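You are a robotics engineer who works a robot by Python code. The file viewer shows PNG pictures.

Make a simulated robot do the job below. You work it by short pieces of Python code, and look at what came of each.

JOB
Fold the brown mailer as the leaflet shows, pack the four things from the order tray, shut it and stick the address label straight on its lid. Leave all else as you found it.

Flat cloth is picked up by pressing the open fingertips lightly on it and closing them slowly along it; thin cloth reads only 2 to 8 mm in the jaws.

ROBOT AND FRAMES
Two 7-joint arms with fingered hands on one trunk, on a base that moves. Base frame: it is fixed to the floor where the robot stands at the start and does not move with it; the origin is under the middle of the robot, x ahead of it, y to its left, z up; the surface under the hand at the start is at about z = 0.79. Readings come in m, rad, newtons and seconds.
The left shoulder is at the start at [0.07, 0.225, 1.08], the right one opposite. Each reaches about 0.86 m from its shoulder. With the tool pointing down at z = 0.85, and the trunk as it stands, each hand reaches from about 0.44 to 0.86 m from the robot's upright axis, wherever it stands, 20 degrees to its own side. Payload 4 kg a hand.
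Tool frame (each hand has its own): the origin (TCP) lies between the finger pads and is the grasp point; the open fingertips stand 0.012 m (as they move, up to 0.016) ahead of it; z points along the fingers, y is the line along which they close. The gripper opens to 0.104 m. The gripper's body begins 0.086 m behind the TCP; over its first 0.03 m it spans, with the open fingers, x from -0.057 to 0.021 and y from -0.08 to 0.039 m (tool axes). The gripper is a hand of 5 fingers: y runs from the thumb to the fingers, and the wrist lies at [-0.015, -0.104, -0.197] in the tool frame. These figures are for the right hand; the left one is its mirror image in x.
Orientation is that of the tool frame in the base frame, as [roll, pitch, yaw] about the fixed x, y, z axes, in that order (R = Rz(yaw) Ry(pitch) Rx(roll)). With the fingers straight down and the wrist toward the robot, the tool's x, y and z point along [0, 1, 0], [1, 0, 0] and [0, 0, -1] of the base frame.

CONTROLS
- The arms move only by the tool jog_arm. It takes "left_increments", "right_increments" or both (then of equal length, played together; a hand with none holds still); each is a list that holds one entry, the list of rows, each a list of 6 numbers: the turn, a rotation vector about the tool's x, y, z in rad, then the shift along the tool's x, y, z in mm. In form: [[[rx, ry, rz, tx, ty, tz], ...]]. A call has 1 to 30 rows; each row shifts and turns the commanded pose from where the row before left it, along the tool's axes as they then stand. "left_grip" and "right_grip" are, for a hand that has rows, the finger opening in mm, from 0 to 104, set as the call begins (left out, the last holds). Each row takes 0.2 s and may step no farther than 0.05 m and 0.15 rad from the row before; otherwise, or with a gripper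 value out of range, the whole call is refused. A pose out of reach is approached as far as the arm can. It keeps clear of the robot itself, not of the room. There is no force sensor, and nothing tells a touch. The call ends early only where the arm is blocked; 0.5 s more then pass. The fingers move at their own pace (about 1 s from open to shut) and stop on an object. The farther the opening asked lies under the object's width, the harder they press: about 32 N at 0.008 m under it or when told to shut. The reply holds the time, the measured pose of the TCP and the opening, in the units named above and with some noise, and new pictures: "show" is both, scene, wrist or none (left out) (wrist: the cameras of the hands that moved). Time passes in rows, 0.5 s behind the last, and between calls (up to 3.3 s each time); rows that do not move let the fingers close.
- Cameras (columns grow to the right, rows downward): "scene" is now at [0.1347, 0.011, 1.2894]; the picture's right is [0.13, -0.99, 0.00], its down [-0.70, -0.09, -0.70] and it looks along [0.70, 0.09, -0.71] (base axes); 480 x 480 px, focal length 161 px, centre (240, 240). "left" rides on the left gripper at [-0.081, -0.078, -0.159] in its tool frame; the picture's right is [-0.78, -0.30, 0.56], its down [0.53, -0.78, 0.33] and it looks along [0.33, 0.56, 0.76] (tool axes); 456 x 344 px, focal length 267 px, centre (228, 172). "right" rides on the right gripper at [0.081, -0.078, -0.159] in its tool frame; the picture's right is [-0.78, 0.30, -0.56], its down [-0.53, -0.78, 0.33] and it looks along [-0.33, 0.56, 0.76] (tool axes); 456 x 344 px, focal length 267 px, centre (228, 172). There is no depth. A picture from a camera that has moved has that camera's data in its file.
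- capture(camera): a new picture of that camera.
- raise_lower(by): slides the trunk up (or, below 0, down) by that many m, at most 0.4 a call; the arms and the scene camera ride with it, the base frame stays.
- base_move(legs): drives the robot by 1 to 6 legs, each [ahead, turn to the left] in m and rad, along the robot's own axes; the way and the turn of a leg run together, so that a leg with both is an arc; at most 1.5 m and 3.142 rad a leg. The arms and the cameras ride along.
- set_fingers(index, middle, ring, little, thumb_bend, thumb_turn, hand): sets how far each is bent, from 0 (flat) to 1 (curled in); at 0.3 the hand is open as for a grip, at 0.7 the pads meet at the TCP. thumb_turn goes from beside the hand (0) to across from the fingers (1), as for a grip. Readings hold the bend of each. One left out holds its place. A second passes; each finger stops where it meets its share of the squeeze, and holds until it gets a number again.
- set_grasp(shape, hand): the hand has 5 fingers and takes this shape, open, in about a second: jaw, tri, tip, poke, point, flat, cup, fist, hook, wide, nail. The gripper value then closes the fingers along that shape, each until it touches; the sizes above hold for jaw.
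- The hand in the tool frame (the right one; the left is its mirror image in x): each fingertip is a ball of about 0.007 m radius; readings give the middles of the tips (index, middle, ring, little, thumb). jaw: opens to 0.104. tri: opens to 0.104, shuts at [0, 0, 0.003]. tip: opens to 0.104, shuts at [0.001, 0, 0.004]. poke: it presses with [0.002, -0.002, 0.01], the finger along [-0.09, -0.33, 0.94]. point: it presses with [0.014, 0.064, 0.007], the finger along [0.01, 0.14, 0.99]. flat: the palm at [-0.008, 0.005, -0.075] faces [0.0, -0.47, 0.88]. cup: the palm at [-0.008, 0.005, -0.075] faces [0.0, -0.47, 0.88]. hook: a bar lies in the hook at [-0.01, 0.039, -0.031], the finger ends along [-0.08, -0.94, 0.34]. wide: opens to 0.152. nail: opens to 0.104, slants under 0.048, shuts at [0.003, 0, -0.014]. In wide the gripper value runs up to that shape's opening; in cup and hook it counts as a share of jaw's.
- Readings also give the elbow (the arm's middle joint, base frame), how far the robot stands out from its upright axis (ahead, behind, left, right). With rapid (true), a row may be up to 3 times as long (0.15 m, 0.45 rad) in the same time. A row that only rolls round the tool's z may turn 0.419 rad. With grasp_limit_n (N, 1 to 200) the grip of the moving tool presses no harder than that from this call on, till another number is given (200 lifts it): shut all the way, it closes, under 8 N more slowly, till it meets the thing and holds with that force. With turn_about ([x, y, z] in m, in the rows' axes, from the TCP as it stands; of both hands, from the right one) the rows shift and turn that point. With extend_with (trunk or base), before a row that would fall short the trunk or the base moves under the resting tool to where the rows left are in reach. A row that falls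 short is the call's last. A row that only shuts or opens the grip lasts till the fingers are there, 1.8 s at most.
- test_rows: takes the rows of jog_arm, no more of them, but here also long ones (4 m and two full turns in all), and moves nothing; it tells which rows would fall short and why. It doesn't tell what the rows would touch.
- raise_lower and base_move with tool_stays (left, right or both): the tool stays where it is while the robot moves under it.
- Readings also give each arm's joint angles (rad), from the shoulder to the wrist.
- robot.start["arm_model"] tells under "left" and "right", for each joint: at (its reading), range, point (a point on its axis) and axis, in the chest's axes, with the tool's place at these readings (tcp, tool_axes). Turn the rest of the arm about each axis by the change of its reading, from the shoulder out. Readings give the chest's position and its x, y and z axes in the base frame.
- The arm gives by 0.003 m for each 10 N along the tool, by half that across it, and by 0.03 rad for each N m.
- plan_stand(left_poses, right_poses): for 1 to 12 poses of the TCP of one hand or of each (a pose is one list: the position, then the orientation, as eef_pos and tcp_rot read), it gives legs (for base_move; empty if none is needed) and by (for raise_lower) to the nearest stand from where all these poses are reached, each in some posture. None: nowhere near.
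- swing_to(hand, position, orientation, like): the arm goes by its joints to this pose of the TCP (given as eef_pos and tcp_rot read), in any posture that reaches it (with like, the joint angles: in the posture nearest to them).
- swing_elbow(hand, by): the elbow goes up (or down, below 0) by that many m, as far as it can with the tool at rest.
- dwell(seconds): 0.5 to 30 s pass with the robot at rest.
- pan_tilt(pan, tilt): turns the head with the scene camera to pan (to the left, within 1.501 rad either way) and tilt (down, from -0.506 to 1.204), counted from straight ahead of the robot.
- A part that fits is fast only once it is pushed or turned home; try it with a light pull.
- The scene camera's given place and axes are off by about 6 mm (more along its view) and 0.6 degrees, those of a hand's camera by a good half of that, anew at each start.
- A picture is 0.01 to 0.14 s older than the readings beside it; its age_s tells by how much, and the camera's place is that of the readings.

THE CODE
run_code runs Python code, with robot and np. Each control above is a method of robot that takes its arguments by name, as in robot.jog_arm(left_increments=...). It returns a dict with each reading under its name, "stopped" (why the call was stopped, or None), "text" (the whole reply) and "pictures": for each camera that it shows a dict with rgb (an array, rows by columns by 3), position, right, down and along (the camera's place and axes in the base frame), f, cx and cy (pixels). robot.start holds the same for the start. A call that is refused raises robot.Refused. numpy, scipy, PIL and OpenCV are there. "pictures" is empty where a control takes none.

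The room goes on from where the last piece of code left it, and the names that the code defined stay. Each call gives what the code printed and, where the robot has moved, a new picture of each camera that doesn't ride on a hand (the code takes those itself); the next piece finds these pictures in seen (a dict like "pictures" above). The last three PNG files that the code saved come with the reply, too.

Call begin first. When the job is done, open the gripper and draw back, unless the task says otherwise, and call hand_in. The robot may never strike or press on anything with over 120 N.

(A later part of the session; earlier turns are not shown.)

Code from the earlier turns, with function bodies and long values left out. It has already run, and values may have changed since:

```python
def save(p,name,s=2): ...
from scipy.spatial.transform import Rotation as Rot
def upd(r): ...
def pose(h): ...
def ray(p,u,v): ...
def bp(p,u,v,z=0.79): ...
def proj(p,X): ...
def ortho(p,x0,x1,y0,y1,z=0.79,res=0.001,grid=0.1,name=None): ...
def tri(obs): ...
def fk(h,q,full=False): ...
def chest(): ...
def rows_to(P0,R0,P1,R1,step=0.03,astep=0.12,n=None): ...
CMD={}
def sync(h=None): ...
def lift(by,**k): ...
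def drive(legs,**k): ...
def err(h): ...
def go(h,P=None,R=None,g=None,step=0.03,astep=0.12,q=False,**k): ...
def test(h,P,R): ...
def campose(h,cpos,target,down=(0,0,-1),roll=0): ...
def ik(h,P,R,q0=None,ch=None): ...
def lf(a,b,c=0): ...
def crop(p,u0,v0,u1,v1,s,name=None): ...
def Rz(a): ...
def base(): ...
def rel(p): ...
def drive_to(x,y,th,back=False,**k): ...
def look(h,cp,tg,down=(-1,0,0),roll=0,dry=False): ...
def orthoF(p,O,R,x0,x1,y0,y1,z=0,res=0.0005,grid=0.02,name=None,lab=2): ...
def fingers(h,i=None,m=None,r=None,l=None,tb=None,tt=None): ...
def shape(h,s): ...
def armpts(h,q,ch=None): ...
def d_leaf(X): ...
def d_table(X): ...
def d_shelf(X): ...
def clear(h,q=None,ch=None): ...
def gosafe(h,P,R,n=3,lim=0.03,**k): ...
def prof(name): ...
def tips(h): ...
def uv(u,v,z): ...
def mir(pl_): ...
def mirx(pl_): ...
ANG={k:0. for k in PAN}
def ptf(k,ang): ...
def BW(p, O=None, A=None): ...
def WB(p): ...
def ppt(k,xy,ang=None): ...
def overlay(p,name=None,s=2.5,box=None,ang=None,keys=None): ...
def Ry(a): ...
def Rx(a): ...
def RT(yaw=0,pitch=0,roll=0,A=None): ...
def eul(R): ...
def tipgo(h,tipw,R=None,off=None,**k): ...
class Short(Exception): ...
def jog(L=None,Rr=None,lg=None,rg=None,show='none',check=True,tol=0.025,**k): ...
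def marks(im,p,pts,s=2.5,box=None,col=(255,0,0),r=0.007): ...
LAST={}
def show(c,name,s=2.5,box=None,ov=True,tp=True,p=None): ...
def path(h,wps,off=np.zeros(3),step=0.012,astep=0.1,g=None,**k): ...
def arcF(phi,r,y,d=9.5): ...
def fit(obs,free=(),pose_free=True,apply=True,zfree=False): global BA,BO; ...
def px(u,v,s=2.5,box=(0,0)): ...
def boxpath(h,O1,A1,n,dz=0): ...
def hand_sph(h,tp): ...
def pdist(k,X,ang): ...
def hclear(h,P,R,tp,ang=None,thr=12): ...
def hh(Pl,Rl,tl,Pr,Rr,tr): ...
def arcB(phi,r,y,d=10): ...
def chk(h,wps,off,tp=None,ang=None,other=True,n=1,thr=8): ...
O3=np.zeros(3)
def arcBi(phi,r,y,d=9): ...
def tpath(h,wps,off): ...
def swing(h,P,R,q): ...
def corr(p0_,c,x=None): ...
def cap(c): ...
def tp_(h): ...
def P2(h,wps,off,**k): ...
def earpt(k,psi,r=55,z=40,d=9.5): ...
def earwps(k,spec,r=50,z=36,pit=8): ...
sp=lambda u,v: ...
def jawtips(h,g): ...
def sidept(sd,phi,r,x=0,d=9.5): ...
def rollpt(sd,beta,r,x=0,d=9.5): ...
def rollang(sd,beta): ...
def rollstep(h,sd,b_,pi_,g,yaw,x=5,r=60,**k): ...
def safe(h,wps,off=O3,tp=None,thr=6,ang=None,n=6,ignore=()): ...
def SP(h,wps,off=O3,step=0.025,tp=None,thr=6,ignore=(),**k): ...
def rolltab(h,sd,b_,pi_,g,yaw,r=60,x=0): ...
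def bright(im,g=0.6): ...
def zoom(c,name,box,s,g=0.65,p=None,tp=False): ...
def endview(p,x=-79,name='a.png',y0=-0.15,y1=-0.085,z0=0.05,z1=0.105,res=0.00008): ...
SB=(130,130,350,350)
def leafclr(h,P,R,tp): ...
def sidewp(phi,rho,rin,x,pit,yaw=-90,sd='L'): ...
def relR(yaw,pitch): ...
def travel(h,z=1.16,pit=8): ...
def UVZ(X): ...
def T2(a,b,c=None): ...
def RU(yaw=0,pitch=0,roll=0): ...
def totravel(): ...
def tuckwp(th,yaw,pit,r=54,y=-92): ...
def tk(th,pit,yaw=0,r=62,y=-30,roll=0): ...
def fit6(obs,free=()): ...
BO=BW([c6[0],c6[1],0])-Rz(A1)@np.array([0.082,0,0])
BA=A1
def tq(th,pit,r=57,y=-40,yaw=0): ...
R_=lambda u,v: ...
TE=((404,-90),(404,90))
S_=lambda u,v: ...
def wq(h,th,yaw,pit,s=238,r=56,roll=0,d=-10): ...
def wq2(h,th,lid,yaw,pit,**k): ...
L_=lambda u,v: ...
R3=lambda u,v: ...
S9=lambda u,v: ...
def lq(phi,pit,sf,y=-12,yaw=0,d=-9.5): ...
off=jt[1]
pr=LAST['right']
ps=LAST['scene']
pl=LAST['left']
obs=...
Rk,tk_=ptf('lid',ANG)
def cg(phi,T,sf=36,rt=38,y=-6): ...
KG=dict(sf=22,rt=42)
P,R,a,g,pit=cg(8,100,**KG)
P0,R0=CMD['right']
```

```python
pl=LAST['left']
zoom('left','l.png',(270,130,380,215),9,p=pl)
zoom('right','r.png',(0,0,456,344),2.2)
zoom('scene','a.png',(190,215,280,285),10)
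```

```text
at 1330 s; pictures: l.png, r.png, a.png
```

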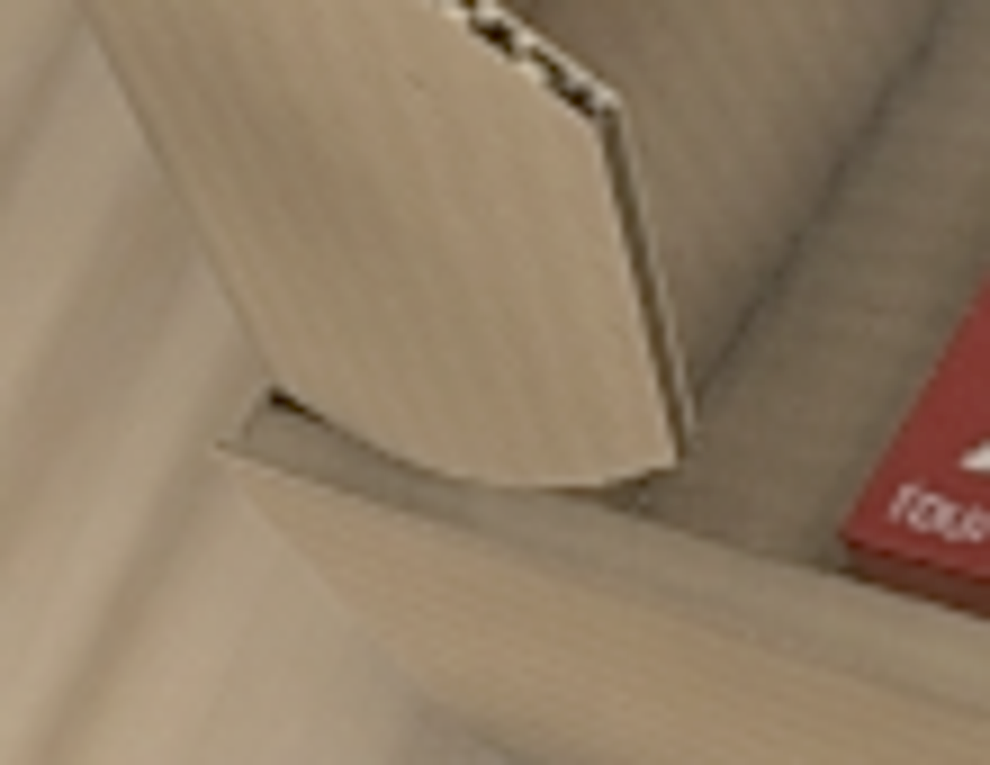

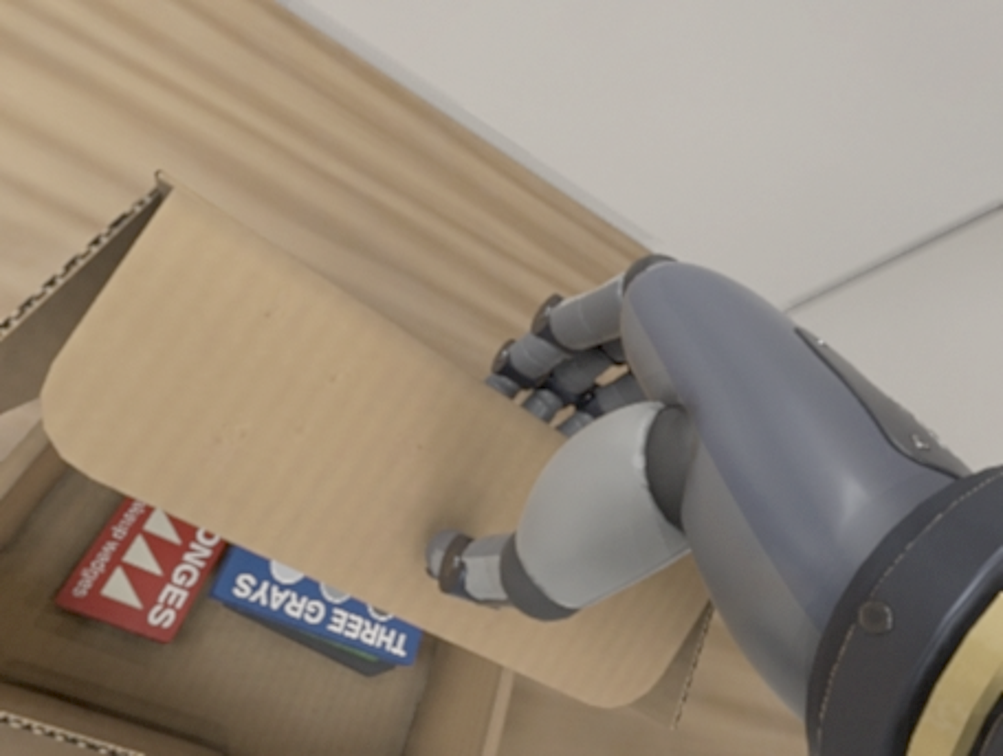

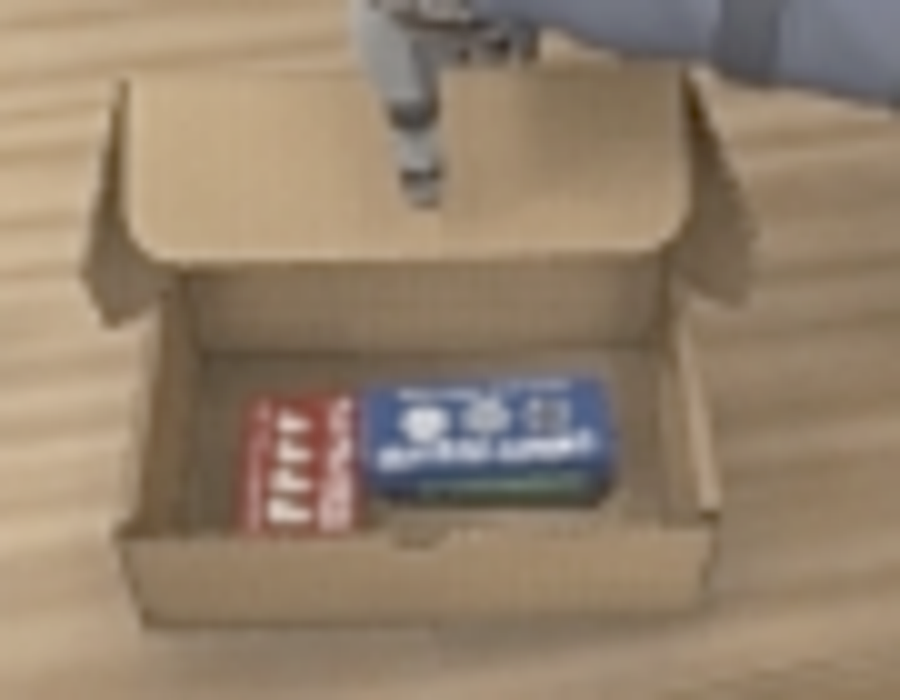

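```python
BO=BO+Rz(BA)@np.array([-0.016,0,0])
P,R,a,g,pit=cg(12,92,**KG)
P2('right',[(P,RT(0,-8)),(P+Rz(BA)@np.array([0.012,0,0.03]),RT(0,-8)),(P+Rz(BA)@np.array([0.005,0,0.06]),RT(0,-3))],O3,step=0.008)
ANG['lid']=10; ANG['T']=82
SP('right',[(BW([-70,-40,290]),RT(0,3)),(BW([-95,-45,200]),RT(0,3)),(BW([-88,-40,130]),RT(0,0))])
show('left','l.png',s=2.2); show('right','r.png',s=2.2); show('scene','a.png',s=4,box=SB)
```

```text
at 1336 s; pictures: scene, l.png, r.png, a.png
```

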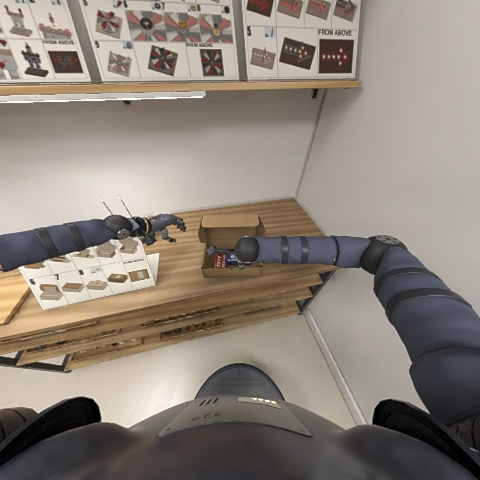

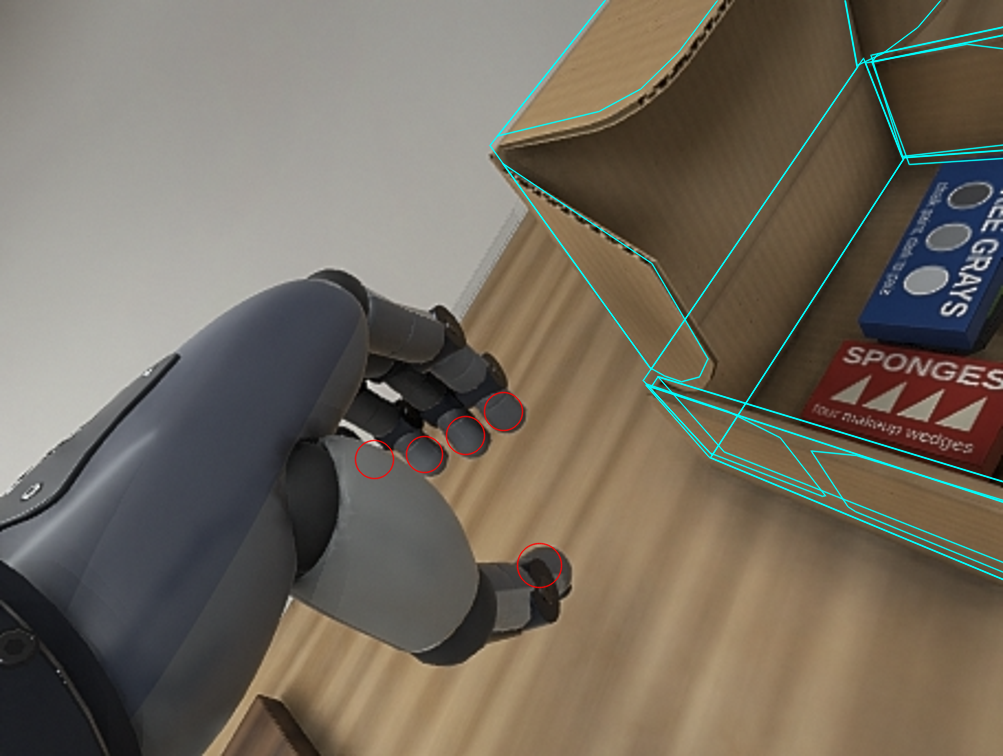

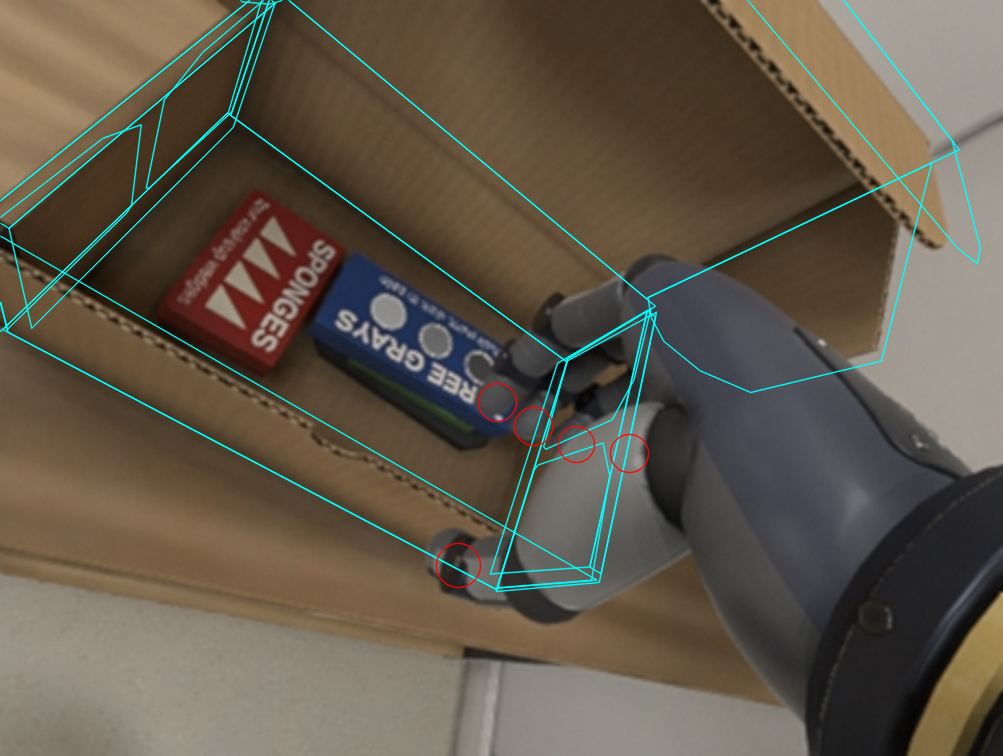

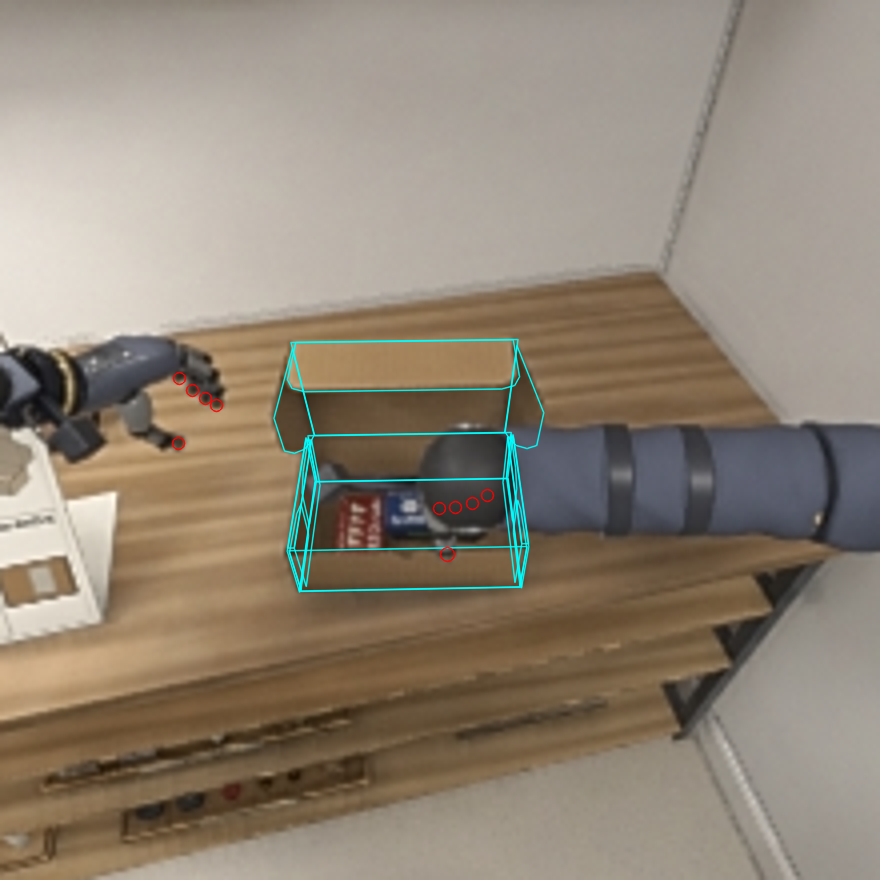

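```python
P2('right',[(BW([-86,-15,110]),RT(0,0)),(BW([-86,-15,52]),RT(0,0))],O3,step=0.012)
go('right',g=0,grasp_limit_n=20); upd(robot.dwell(seconds=0.6))
O1=BO+Rz(BA)@np.array([0.050,-0.015,0]); A1=BA+np.radians(3)
w=boxpath('right',O1,A1,6)
P2('right',w,O3,step=0.006)
BO,BA=O1,A1
go('right',g=45,q=True); upd(robot.dwell(seconds=0.5))
P0=WB(CMD['right'][0])
P2('right',[(BW([P0[0],P0[1],120]),None)],O3,step=0.015)
SP('right',[(BW([-130,-60,170]),RT(5,5)),(BW([-70,-215,190]),RT(32,18))])
show('left','l.png',s=2.2); show('right','r.png',s=2.2); show('scene','a.png',s=4,box=SB)
```

```text
right at [ 0.606  -0.4691  0.8449] err [ 0.6 -0.6 -0.1] [-0.1  0.1 -0.2] w 0.0
max u 0.642, v from -0.819 to -0.516
at 1350 s; pictures: scene, l.png, r.png, a.png
```

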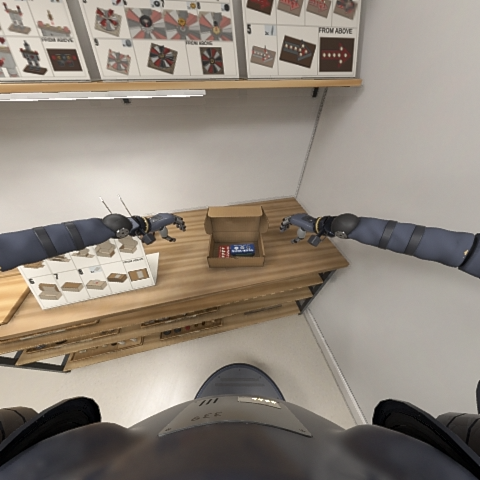

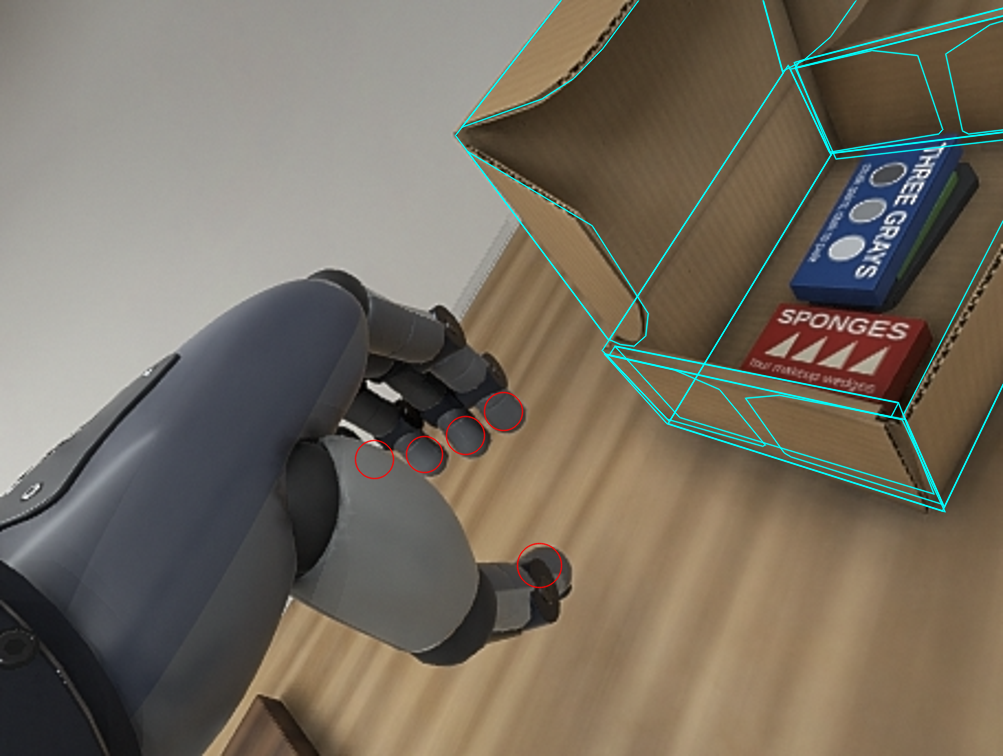

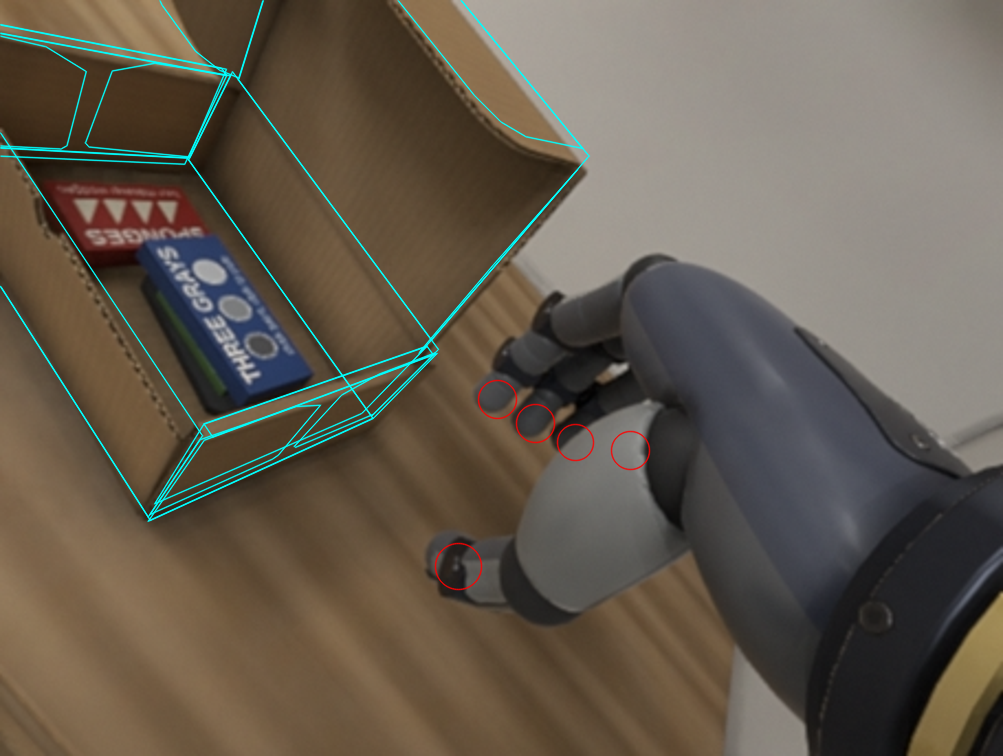

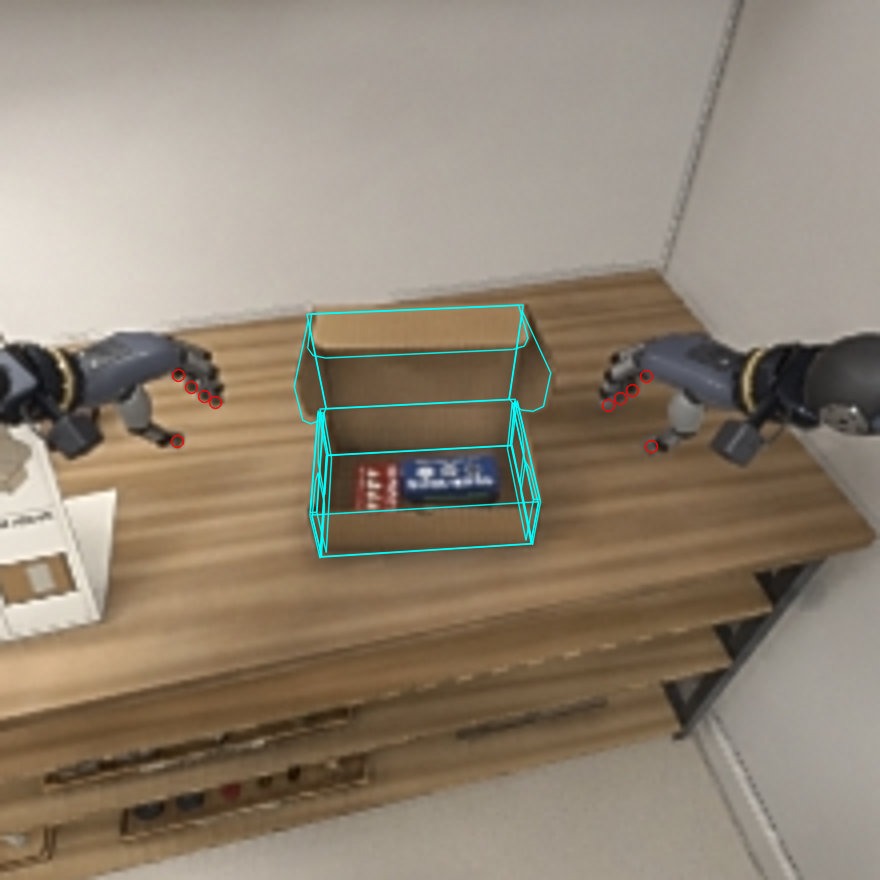

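```python
pr=LAST['right']; ps=LAST['scene']; pl=LAST['left']
obs=[(pl,'base',(-84,129,-2),R_(927,512)),(pl,'L',(-83,211,-1.5),R_(884,414)),(pl,'L',(83,211,-1.5),R_(603,355)),(pl,'lid',(326,118),R_(457,135)),(pl,'base',(81,-120),R_(842,148)),(pl,'WL',(291,192),R_(590,225)),(pl,'T',TE,R_(605,40)),
(pr,'base',(-84,-129,-2),R_(148,517)),(pr,'lid',(326,-118),R_(585,172)),(pr,'R',(-83,-211,-1.5),R_(186,437)),(pr,'base',(81,120),R_(200,167)),(pr,'WR',(291,-192),R_(513,252)),
(ps,'F',(-165.5,127),S_(310,511)),(ps,'F',(-165.5,-127),S_(536,506)),(ps,'base',(-84,128,-2),S_(319,553)),(ps,'base',(-84,-128,-2),S_(529,546))]
fit(obs,free=('lid','WL','WR','T'))
print(BO,np.degrees(BA))
jr=jawtips('right',70); jl=jawtips('left',70)
def both(th,phi,pit,yaw=32,s=280,r=48):
    return wq2('left',th,phi,yaw,pit,s=s,r=r,roll=-8),wq2('right',th,phi,yaw,pit,s=s,r=r,roll=8)
l0=ANG['lid']
seq=[(50,l0,35),(75,l0,38),(90,l0,40),(101,l0,40),(101,16,40),(101,24,38),(101,32,36),(100,40,34),(100,48,32),(100,54,30)]
WLs,WRs=zip(*[both(*s_) for s_ in seq])
ql=qr=None
for a_,b_ in zip(WLs,WRs):
    Pl=a_[0]-a_[1]@jl[0]; Pr=b_[0]-b_[1]@jr[0]; ql,e1,_=ik('left',Pl,a_[1],ql); qr,e2,_=ik('right',Pr,b_[1],qr); an={**a_[2],**b_[2]}
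    print(WB(a_[0]).round(),round(e1,3),round(e2,3),ql[5].round(2),qr[5].round(2),clear('left',ql)['leaf'],clear('right',qr)['rwall'],hh(Pl,a_[1],jl,Pr,b_[1],jr),hclear('left',Pl,a_[1],jl,an,10),hclear('right',Pr,b_[1],jr,an,10))
```

```text
shift [ 1.6 -0.7 -1.8  0. ] {'lid': np.float64(9.1), 'WL': np.float64(79.7), 'WR': np.float64(69.8), 'T': np.float64(84.5)} res [ 2.3  1.1 -0.5  3.8 -1.5 -2.4 -3.1 -1.4 -3.9  3.9 -3.8 -3.4 -0.  -4.3  3.4  3.6 -5.5  5.3  2.  -0.2  0.8 -6.5  7.2 -0.2 -0.1  0.5 -0.7 -0.1  0.5
  0.5  0.4]
[ 0.7415 -0.4491  0.793 ] 9.652508469252055
[ 44. 157. 194.] 0.0 0.0 -0.15 -0.03 (0.076, 'hand') (0.11, 'upper') (299, 'idx', 'idx') {'WL': (0, 'idx')} {'WR': (0, 'idx')}
[ 31. 140. 193.] 0.0 0.0 -0.2 -0.12 (0.093, 'hand') (0.119, 'upper') (266, 'idx', 'idx') {'WL': (0, 'idx')} {'WR': (0, 'idx')}
[ 27. 128. 192.] 0.0 0.0 -0.21 -0.14 (0.103, 'fore') (0.13, 'upper') (242, 'idx', 'idx') {'WL': (0, 'idx')} {'WR': (0, 'idx')}
[ 26. 119. 192.] 0.0 0.0 -0.23 -0.17 (0.11, 'fore') (0.136, 'upper') (223, 'idx', 'idx') {'WL': (0, 'idx')} {'WR': (0, 'idx')}
[ 13. 119. 184.] 0.0 0.0 -0.24 -0.18 (0.115, 'fore') (0.137, 'upper') (223, 'idx', 'idx') {'WL': (0, 'idx')} {'WR': (0, 'idx')}
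[ -0. 119. 173.] 0.0 0.0 -0.27 -0.21 (0.12, 'hand') (0.134, 'upper') (223, 'idx', 'idx') {'WL': (0, 'idx')} {'WR': (0, 'idx')}
[-12. 119. 160.] 0.0 0.0 -0.29 -0.24 (0.123, 'hand') (0.132, 'upper') (223, 'idx', 'idx') {'WL': (0, 'idx')} {'WR': (0, 'idx')}
[-22. 120. 145.] 0.0 0.0 -0.31 -0.25 (0.123, 'hand') (0.131, 'upper') (225, 'idx', 'idx') {'WL': (0, 'idx')} {'WR': (0, 'idx')}
[-29. 120. 130.] 0.0 0.0 -0.32 -0.27 (0.123, 'hand') (0.13, 'upper') (225, 'idx', 'idx') {'WL': (0, 'idx')} {'WR': (0, 'idx')}
[-33. 120. 117.] 0.0 0.0 -0.33 -0.28 (0.123, 'hand') (0.13, 'upper') (225, 'idx', 'idx') {'WL': (0, 'idx')} {'WR': (0, 'idx')}
at 1350 s; pictures: none, as the robot has not moved
```

```python
def seg(P0,R0,P1,R1,n):
    rv=Rot.from_matrix(R0.T@R1).as_rotvec(); out=[]; Rc=R0; 
    for i in range(1,n+1):
        Rn=R0@Rot.from_rotvec(rv*i/n).as_matrix(); out.append(list(rv/n)+list(Rc.T@(P1-P0)/n*1000)); Rc=Rn
    return out
def path2(wl,wr,ol,orr,step=0.008,astep=0.07,**k):
    (Pl,Rl),(Pr,Rr_)=CMD['left'],CMD['right']; L=[];Rr=[]
    for a_,b_ in zip(wl,wr):
        R1=Rl if a_[1] is None else a_[1]; R2=Rr_ if b_[1] is None else b_[1]
        P1=a_[0]-R1@ol; P2_=b_[0]-R2@orr
        n=int(np.ceil(max(np.linalg.norm(P1-Pl)/step,np.linalg.norm(P2_-Pr)/step,Rot.from_matrix(Rl.T@R1).magnitude()/astep,Rot.from_matrix(Rr_.T@R2).magnitude()/astep,1)))
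        L+=seg(Pl,Rl,P1,R1,n); Rr+=seg(Pr,Rr_,P2_,R2,n); Pl,Rl,Pr,Rr_=P1,R1,P2_,R2
    return jog(L=L,Rr=Rr,**k)
def both(th,phi,pit,yaw=32,s=280,r=48,roll=14):
    return wq2('left',th,phi,yaw,pit,s=s,r=r,roll=-roll),wq2('right',th,phi,yaw,pit,s=s,r=r,roll=roll)
seq=[(45,l0,24),(70,l0,25),(88,l0,25),(101,l0,25),(101,16,25),(101,24,24),(101,32,23),(100,40,22),(100,48,21),(100,54,20)]
WLs,WRs=zip(*[both(*s_) for s_ in seq])
ql=qr=None
for a_,b_ in zip(WLs,WRs):
    Pl=a_[0]-a_[1]@jl[0]; Pr=b_[0]-b_[1]@jr[0]; ql,e1,_=ik('left',Pl,a_[1],ql); qr,e2,_=ik('right',Pr,b_[1],qr); an={**a_[2],**b_[2]}
    print(WB(a_[0]).round(),round(e1,3),round(e2,3),ql[5].round(2),qr[5].round(2),clear('left',ql)['leaf'],clear('right',qr)['rwall'],hclear('left',Pl,a_[1],jl,an,10),hclear('right',Pr,b_[1],jr,an,10))
SP('left',[(WLs[0][0]+Rz(BA)@np.array([-0.03,0.025,0.01]),WLs[0][1]),WLs[0][:2]],jl[0],g=70,tp=jl)
SP('right',[(WRs[0][0]+Rz(BA)@np.array([-0.03,-0.025,0.01]),WRs[0][1]),WRs[0][:2]],jr[0],g=70,tp=jr)
print(WB(tips('left'))[0].round(1),WB(tips('right'))[0].round(1))
path2(WLs[1:4],WRs[1:4],jl[0],jr[0],step=0.006)
ANG['WL']=ANG['WR']=100
print(WB(tips('left'))[0].round(1),WB(tips('right'))[0].round(1),clear('left')['leaf'],clear('right')['rwall'])
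show('left','l.png',s=2.2); show('right','r.png',s=2.2); show('scene','a.png',s=4,box=SB)
```

```text
[ 48. 159. 194.] 0.0 0.0 -0.2 -0.35 (0.068, 'hand') (0.116, 'upper') {'WL': (0, 'idx')} {'WR': (0, 'idx')}
[ 33. 144. 193.] 0.0 0.0 -0.22 -0.28 (0.086, 'hand') (0.112, 'upper') {'WL': (0, 'idx')} {'WR': (0, 'idx')}
[ 27. 130. 192.] 0.0 0.0 -0.26 -0.27 (0.099, 'fore') (0.113, 'upper') {'WL': (0, 'idx')} {'WR': (0, 'idx')}
[ 26. 119. 192.] 0.0 0.0 -0.29 -0.29 (0.108, 'fore') (0.116, 'upper') {'WL': (0, 'idx')} {'WR': (0, 'idx')}
[ 13. 119. 184.] 0.0 0.0 -0.3 -0.28 (0.113, 'fore') (0.113, 'upper') {'WL': (0, 'idx')} {'WR': (0, 'idx')}
[ -0. 119. 173.] 0.0 0.0 -0.32 -0.3 (0.117, 'fore') (0.11, 'upper') {'WL': (0, 'idx')} {'WR': (0, 'idx')}
[-12. 119. 160.] 0.0 0.0 -0.32 -0.3 (0.119, 'hand') (0.109, 'upper') {'WL': (0, 'idx')} {'WR': (0, 'idx')}
[-22. 120. 145.] 0.0 0.0 -0.32 -0.3 (0.119, 'hand') (0.108, 'upper') {'WL': (0, 'idx')} {'WR': (0, 'idx')}
[-29. 120. 130.] 0.0 0.0 -0.32 -0.3 (0.118, 'hand') (0.109, 'upper') {'WL': (0, 'idx')} {'WR': (0, 'idx')}
[-33. 120. 117.] 0.0 0.0 -0.32 -0.29 (0.116, 'hand') (0.11, 'upper') {'WL': (0, 'idx')} {'WR': (0, 'idx')}
[ 48.1 156.6 190.6] [  48.9 -157.9  192.4]
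[ 26.9 117.  189.9] [  27.1 -116.9  190.5] (0.107, 'fore') (0.13, 'upper')
at 1356 s; pictures: scene, l.png, r.png, a.png
```

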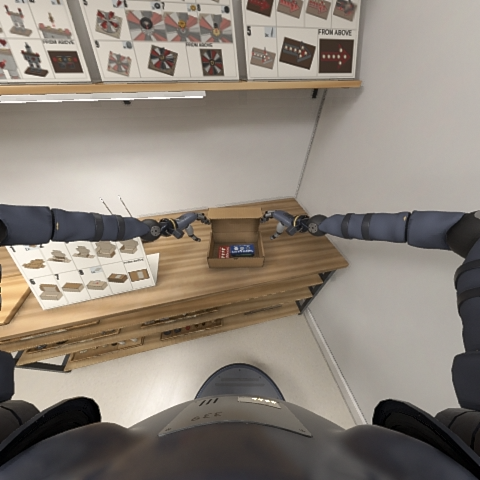

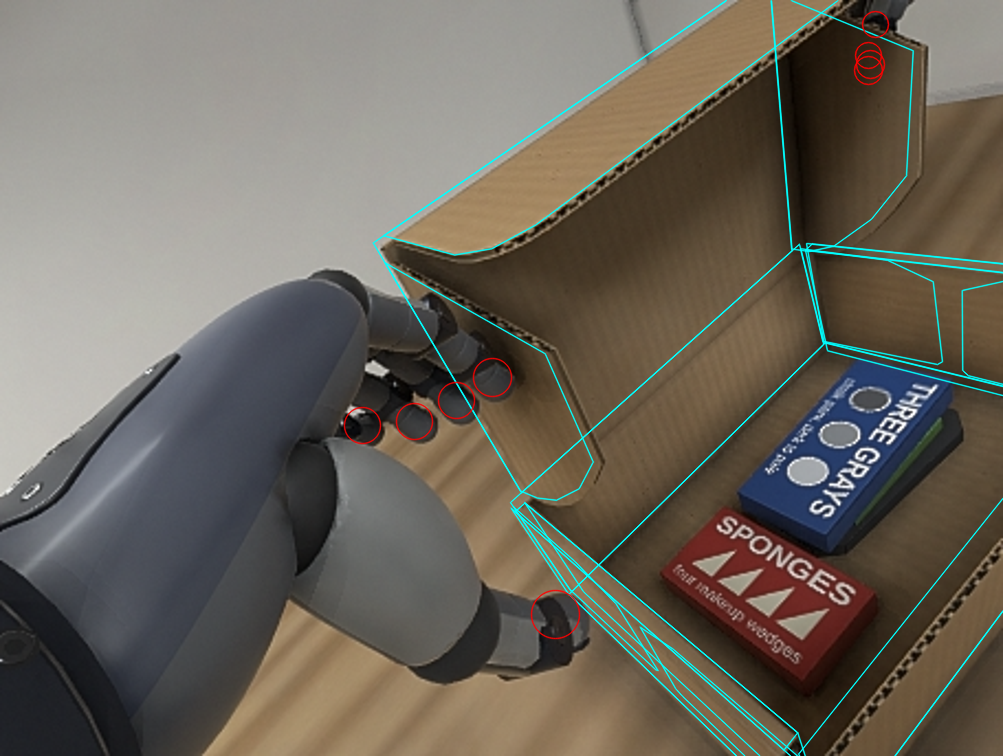

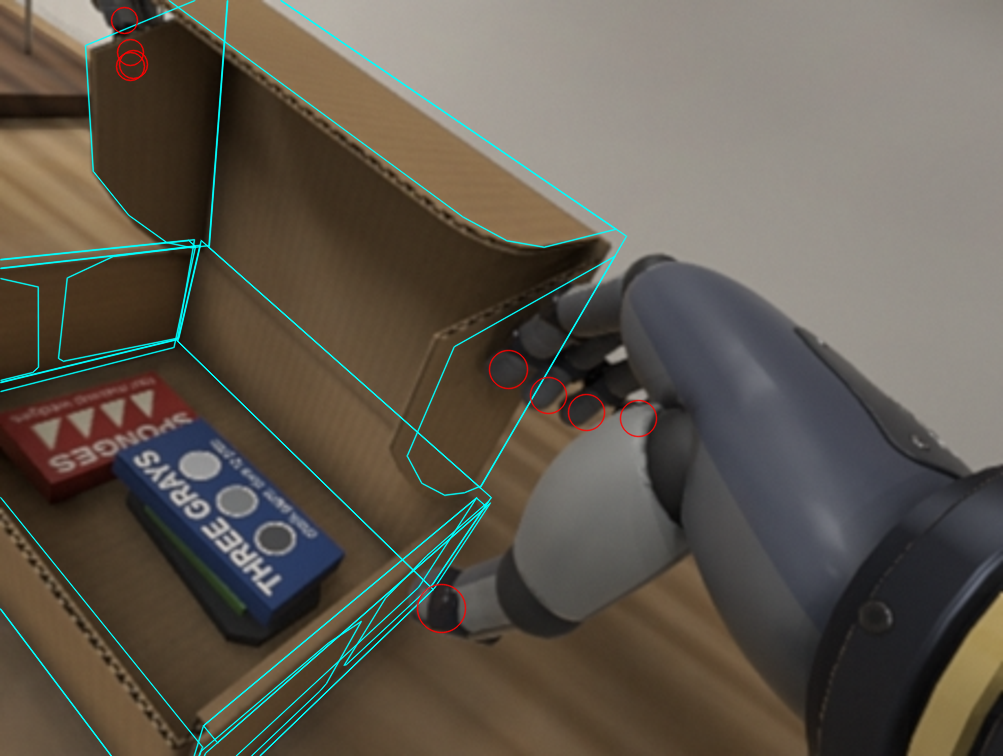

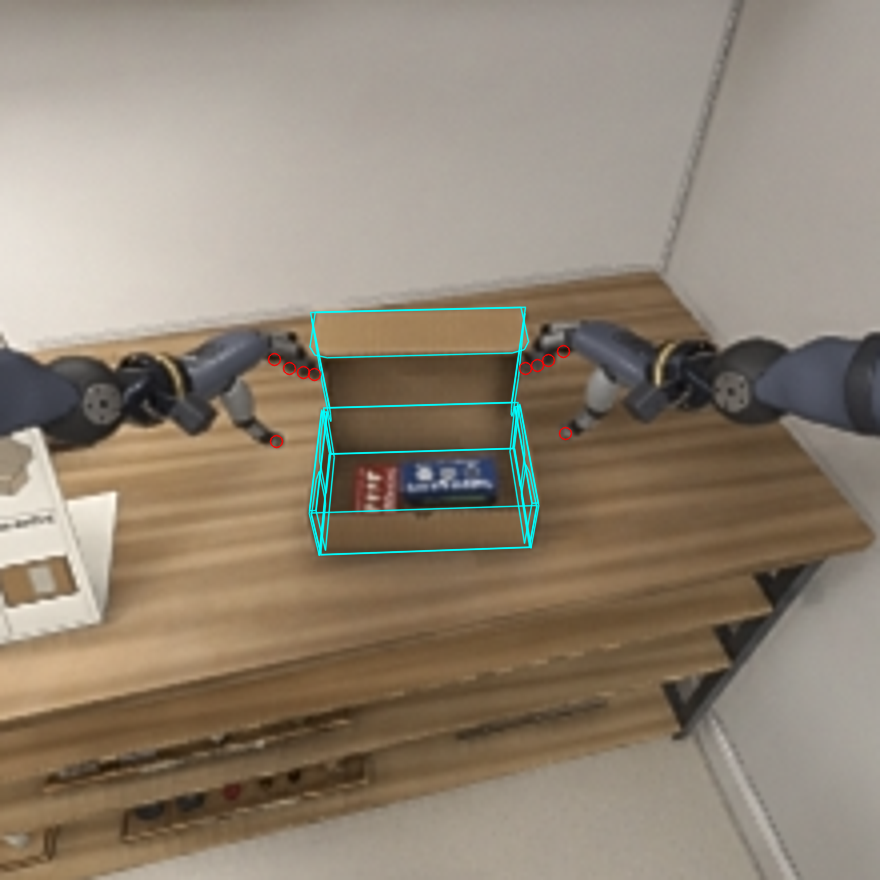

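```python
path2(WLs[4:7],WRs[4:7],jl[0],jr[0],step=0.005)
ANG['lid']=32
print(WB(tips('left'))[0].round(1),WB(tips('right'))[0].round(1),clear('left')['leaf'],clear('right')['rwall'])
show('left','l.png',s=2.2); show('right','r.png',s=2.2); show('scene','a.png',s=4,box=SB)
```

```text
[ -9.4 117.3 157. ] [  -9.9 -117.9  157.9] (0.118, 'hand') (0.132, 'upper')
at 1358 s; pictures: scene, l.png, r.png, a.png
```

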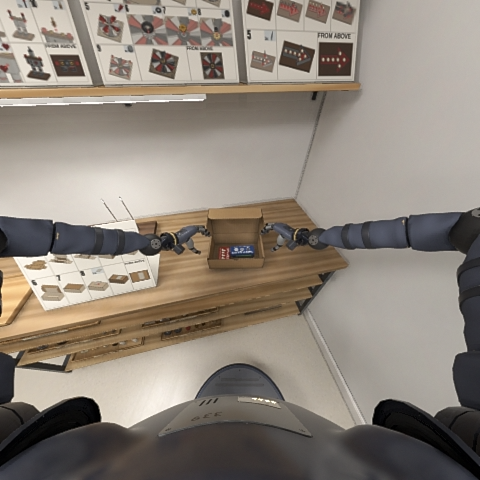

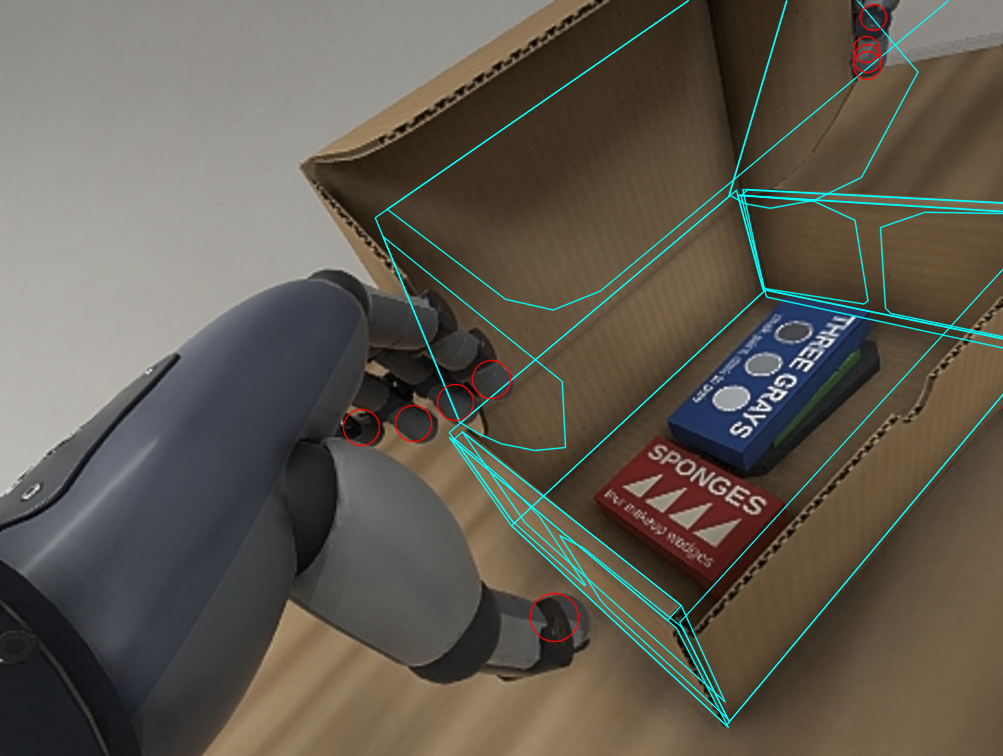

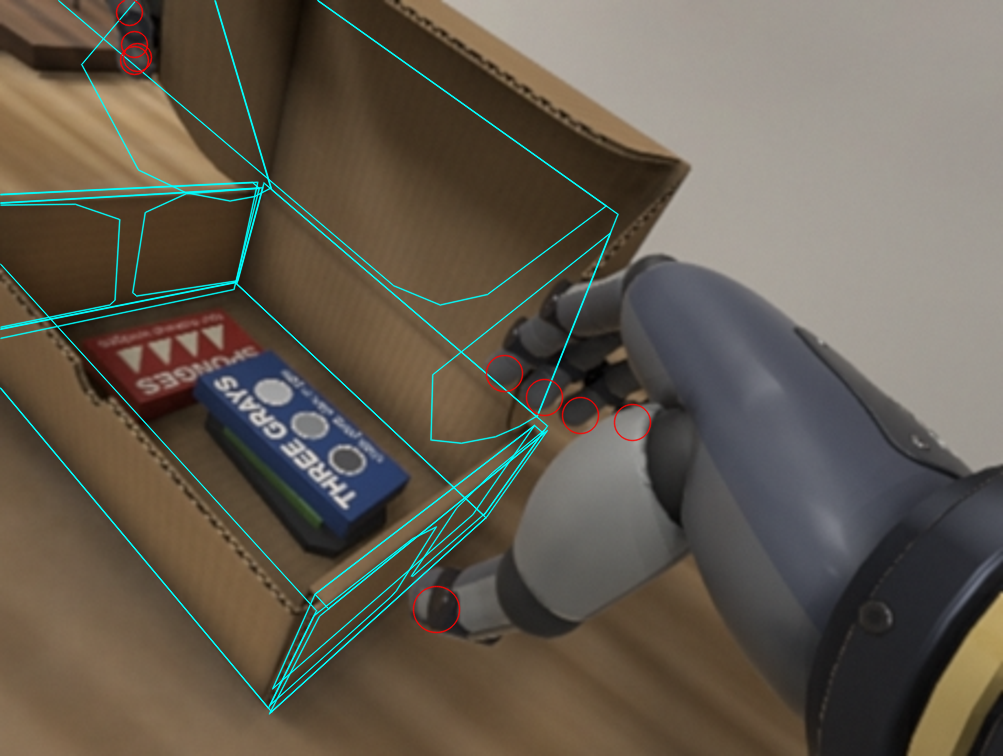

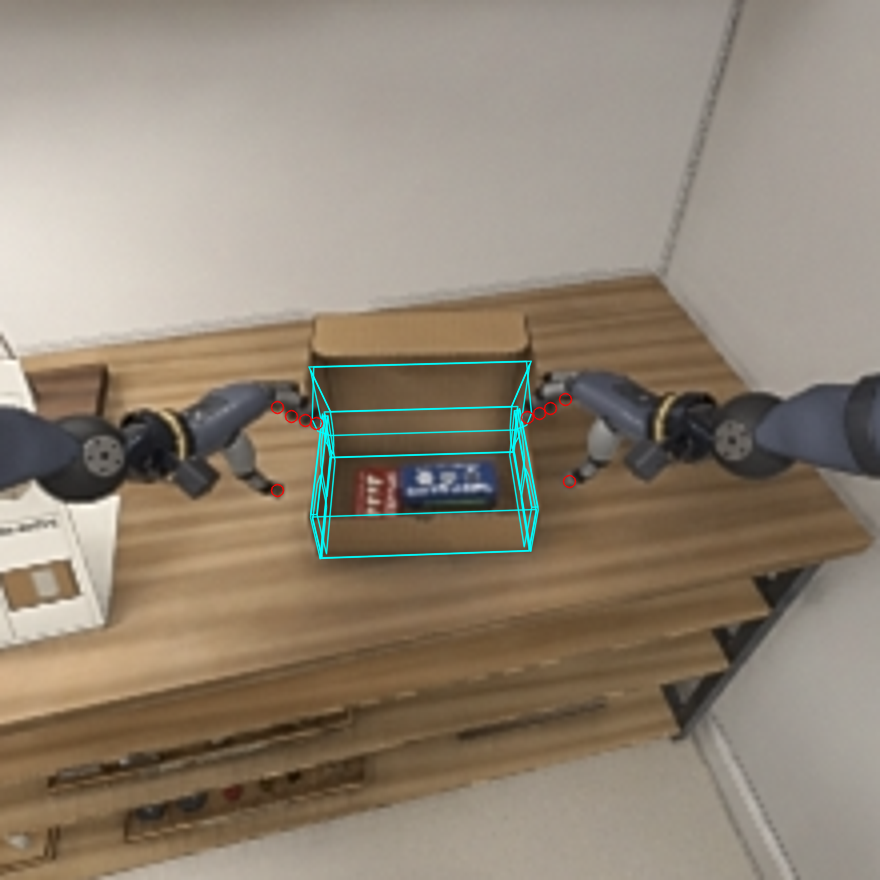

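```python
ANG['lid']=9; ANG['WL']=79; ANG['WR']=70
def bw2(x,y,z,pit,yaw=32,roll=10): return (BW([x,y,z]),RT(-yaw,pit,-roll)),(BW([x,-y,z]),RT(yaw,pit,roll))
pre=[bw2(-35,119,157,25),bw2(-35,165,160,28),bw2(30,168,160,30)]
seq=[(55,9,32),(75,9,36),(90,8,40),(102,8,43),(113,7,45),(124,7,47),(134,7,48)]
ws=pre+[both(*s_,s=246,r=53,roll=7,yaw=33) for s_ in seq]
ql=qr=None
for a_,b_ in ws:
    Pl=a_[0]-a_[1]@jl[0]; Pr=b_[0]-b_[1]@jr[0]; ql,e1,_=ik('left',Pl,a_[1],ql); qr,e2,_=ik('right',Pr,b_[1],qr); an={**a_[2],**b_[2]} if len(a_)>2 else None
    print(WB(a_[0]).round(),round(e1,3),round(e2,3),ql[5].round(2),qr[5].round(2),clear('left',ql)['leaf'],clear('right',qr)['rwall'],hh(Pl,a_[1],jl,Pr,b_[1],jr),hclear('left',Pl,a_[1],jl,an,10),hclear('right',Pr,b_[1],jr,an,10))
A_,B_=zip(*ws)
path2(A_[:3],B_[:3],jl[0],jr[0],step=0.012)
print(clear('left')['leaf'],clear('right')['rwall'])
show('left','l.png',s=2.2); show('right','r.png',s=2.2); show('scene','a.png',s=4,box=SB)
```

```text
[-35. 119. 157.] 0.0 0.0 0.44 0.39 (0.134, 'hand') (0.136, 'upper') (224, 'idx', 'idx') {} {}
[-35. 165. 160.] 0.0 0.0 0.38 0.36 (0.096, 'hand') (0.107, 'upper') (316, 'idx', 'idx') {} {}
[ 30. 168. 160.] 0.0 0.0 0.34 0.39 (0.063, 'hand') (0.136, 'upper') (322, 'idx', 'idx') {} {}
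[ 40. 157. 160.] 0.0 0.0 0.38 0.42 (0.067, 'hand') (0.144, 'upper') (299, 'idx', 'idx') {'WL': (0, 'idx')} {'WR': (0, 'idx')}
[ 30. 141. 158.] 0.0 0.0 0.5 0.51 (0.08, 'fore') (0.144, 'upper') (269, 'idx', 'idx') {'WL': (0, 'idx')} {'WR': (0, 'idx')}
[ 27. 128. 159.] 0.0 0.0 0.6 0.6 (0.088, 'fore') (0.147, 'upper') (242, 'idx', 'idx') {'WL': (0, 'idx')} {'WR': (0, 'idx')}
[ 26. 117. 159.] 0.0 0.0 0.67 0.67 (0.094, 'fore') (0.152, 'upper') (220, 'idx', 'idx') {'WL': (0, 'idx')} {'WR': (0, 'idx')}
[ 28. 106. 160.] 0.0 0.0 0.72 0.71 (0.099, 'fore') (0.158, 'upper') (199, 'idx', 'idx') {'WL': (0, 'idx')} {'WR': (0, 'idx')}
[ 31.  97. 160.] 0.0 0.0 0.76 0.75 (0.104, 'fore') (0.164, 'upper') (179, 'idx', 'idx') {'L': (9, 'thumb'), 'L1': (7, 'thumb'), 'WL': (0, 'idx')} {'R': (8, 'thumb'), 'R1': (6, 'thumb'), 'R2': (9, 'thumb'), 'WR': (0, 'idx')}
[ 36.  88. 161.] 0.0 0.0 0.77 0.76 (0.108, 'fore') (0.171, 'upper') (163, 'idx', 'idx') {'L1': (7, 'thumb'), 'L2': (8, 'thumb'), 'WL': (0, 'idx')} {'R1': (6, 'thumb'), 'R2': (7, 'thumb'), 'WR': (0, 'idx')}
(0.061, 'hand') (0.109, 'upper')
at 1361 s; pictures: scene, l.png, r.png, a.png
```

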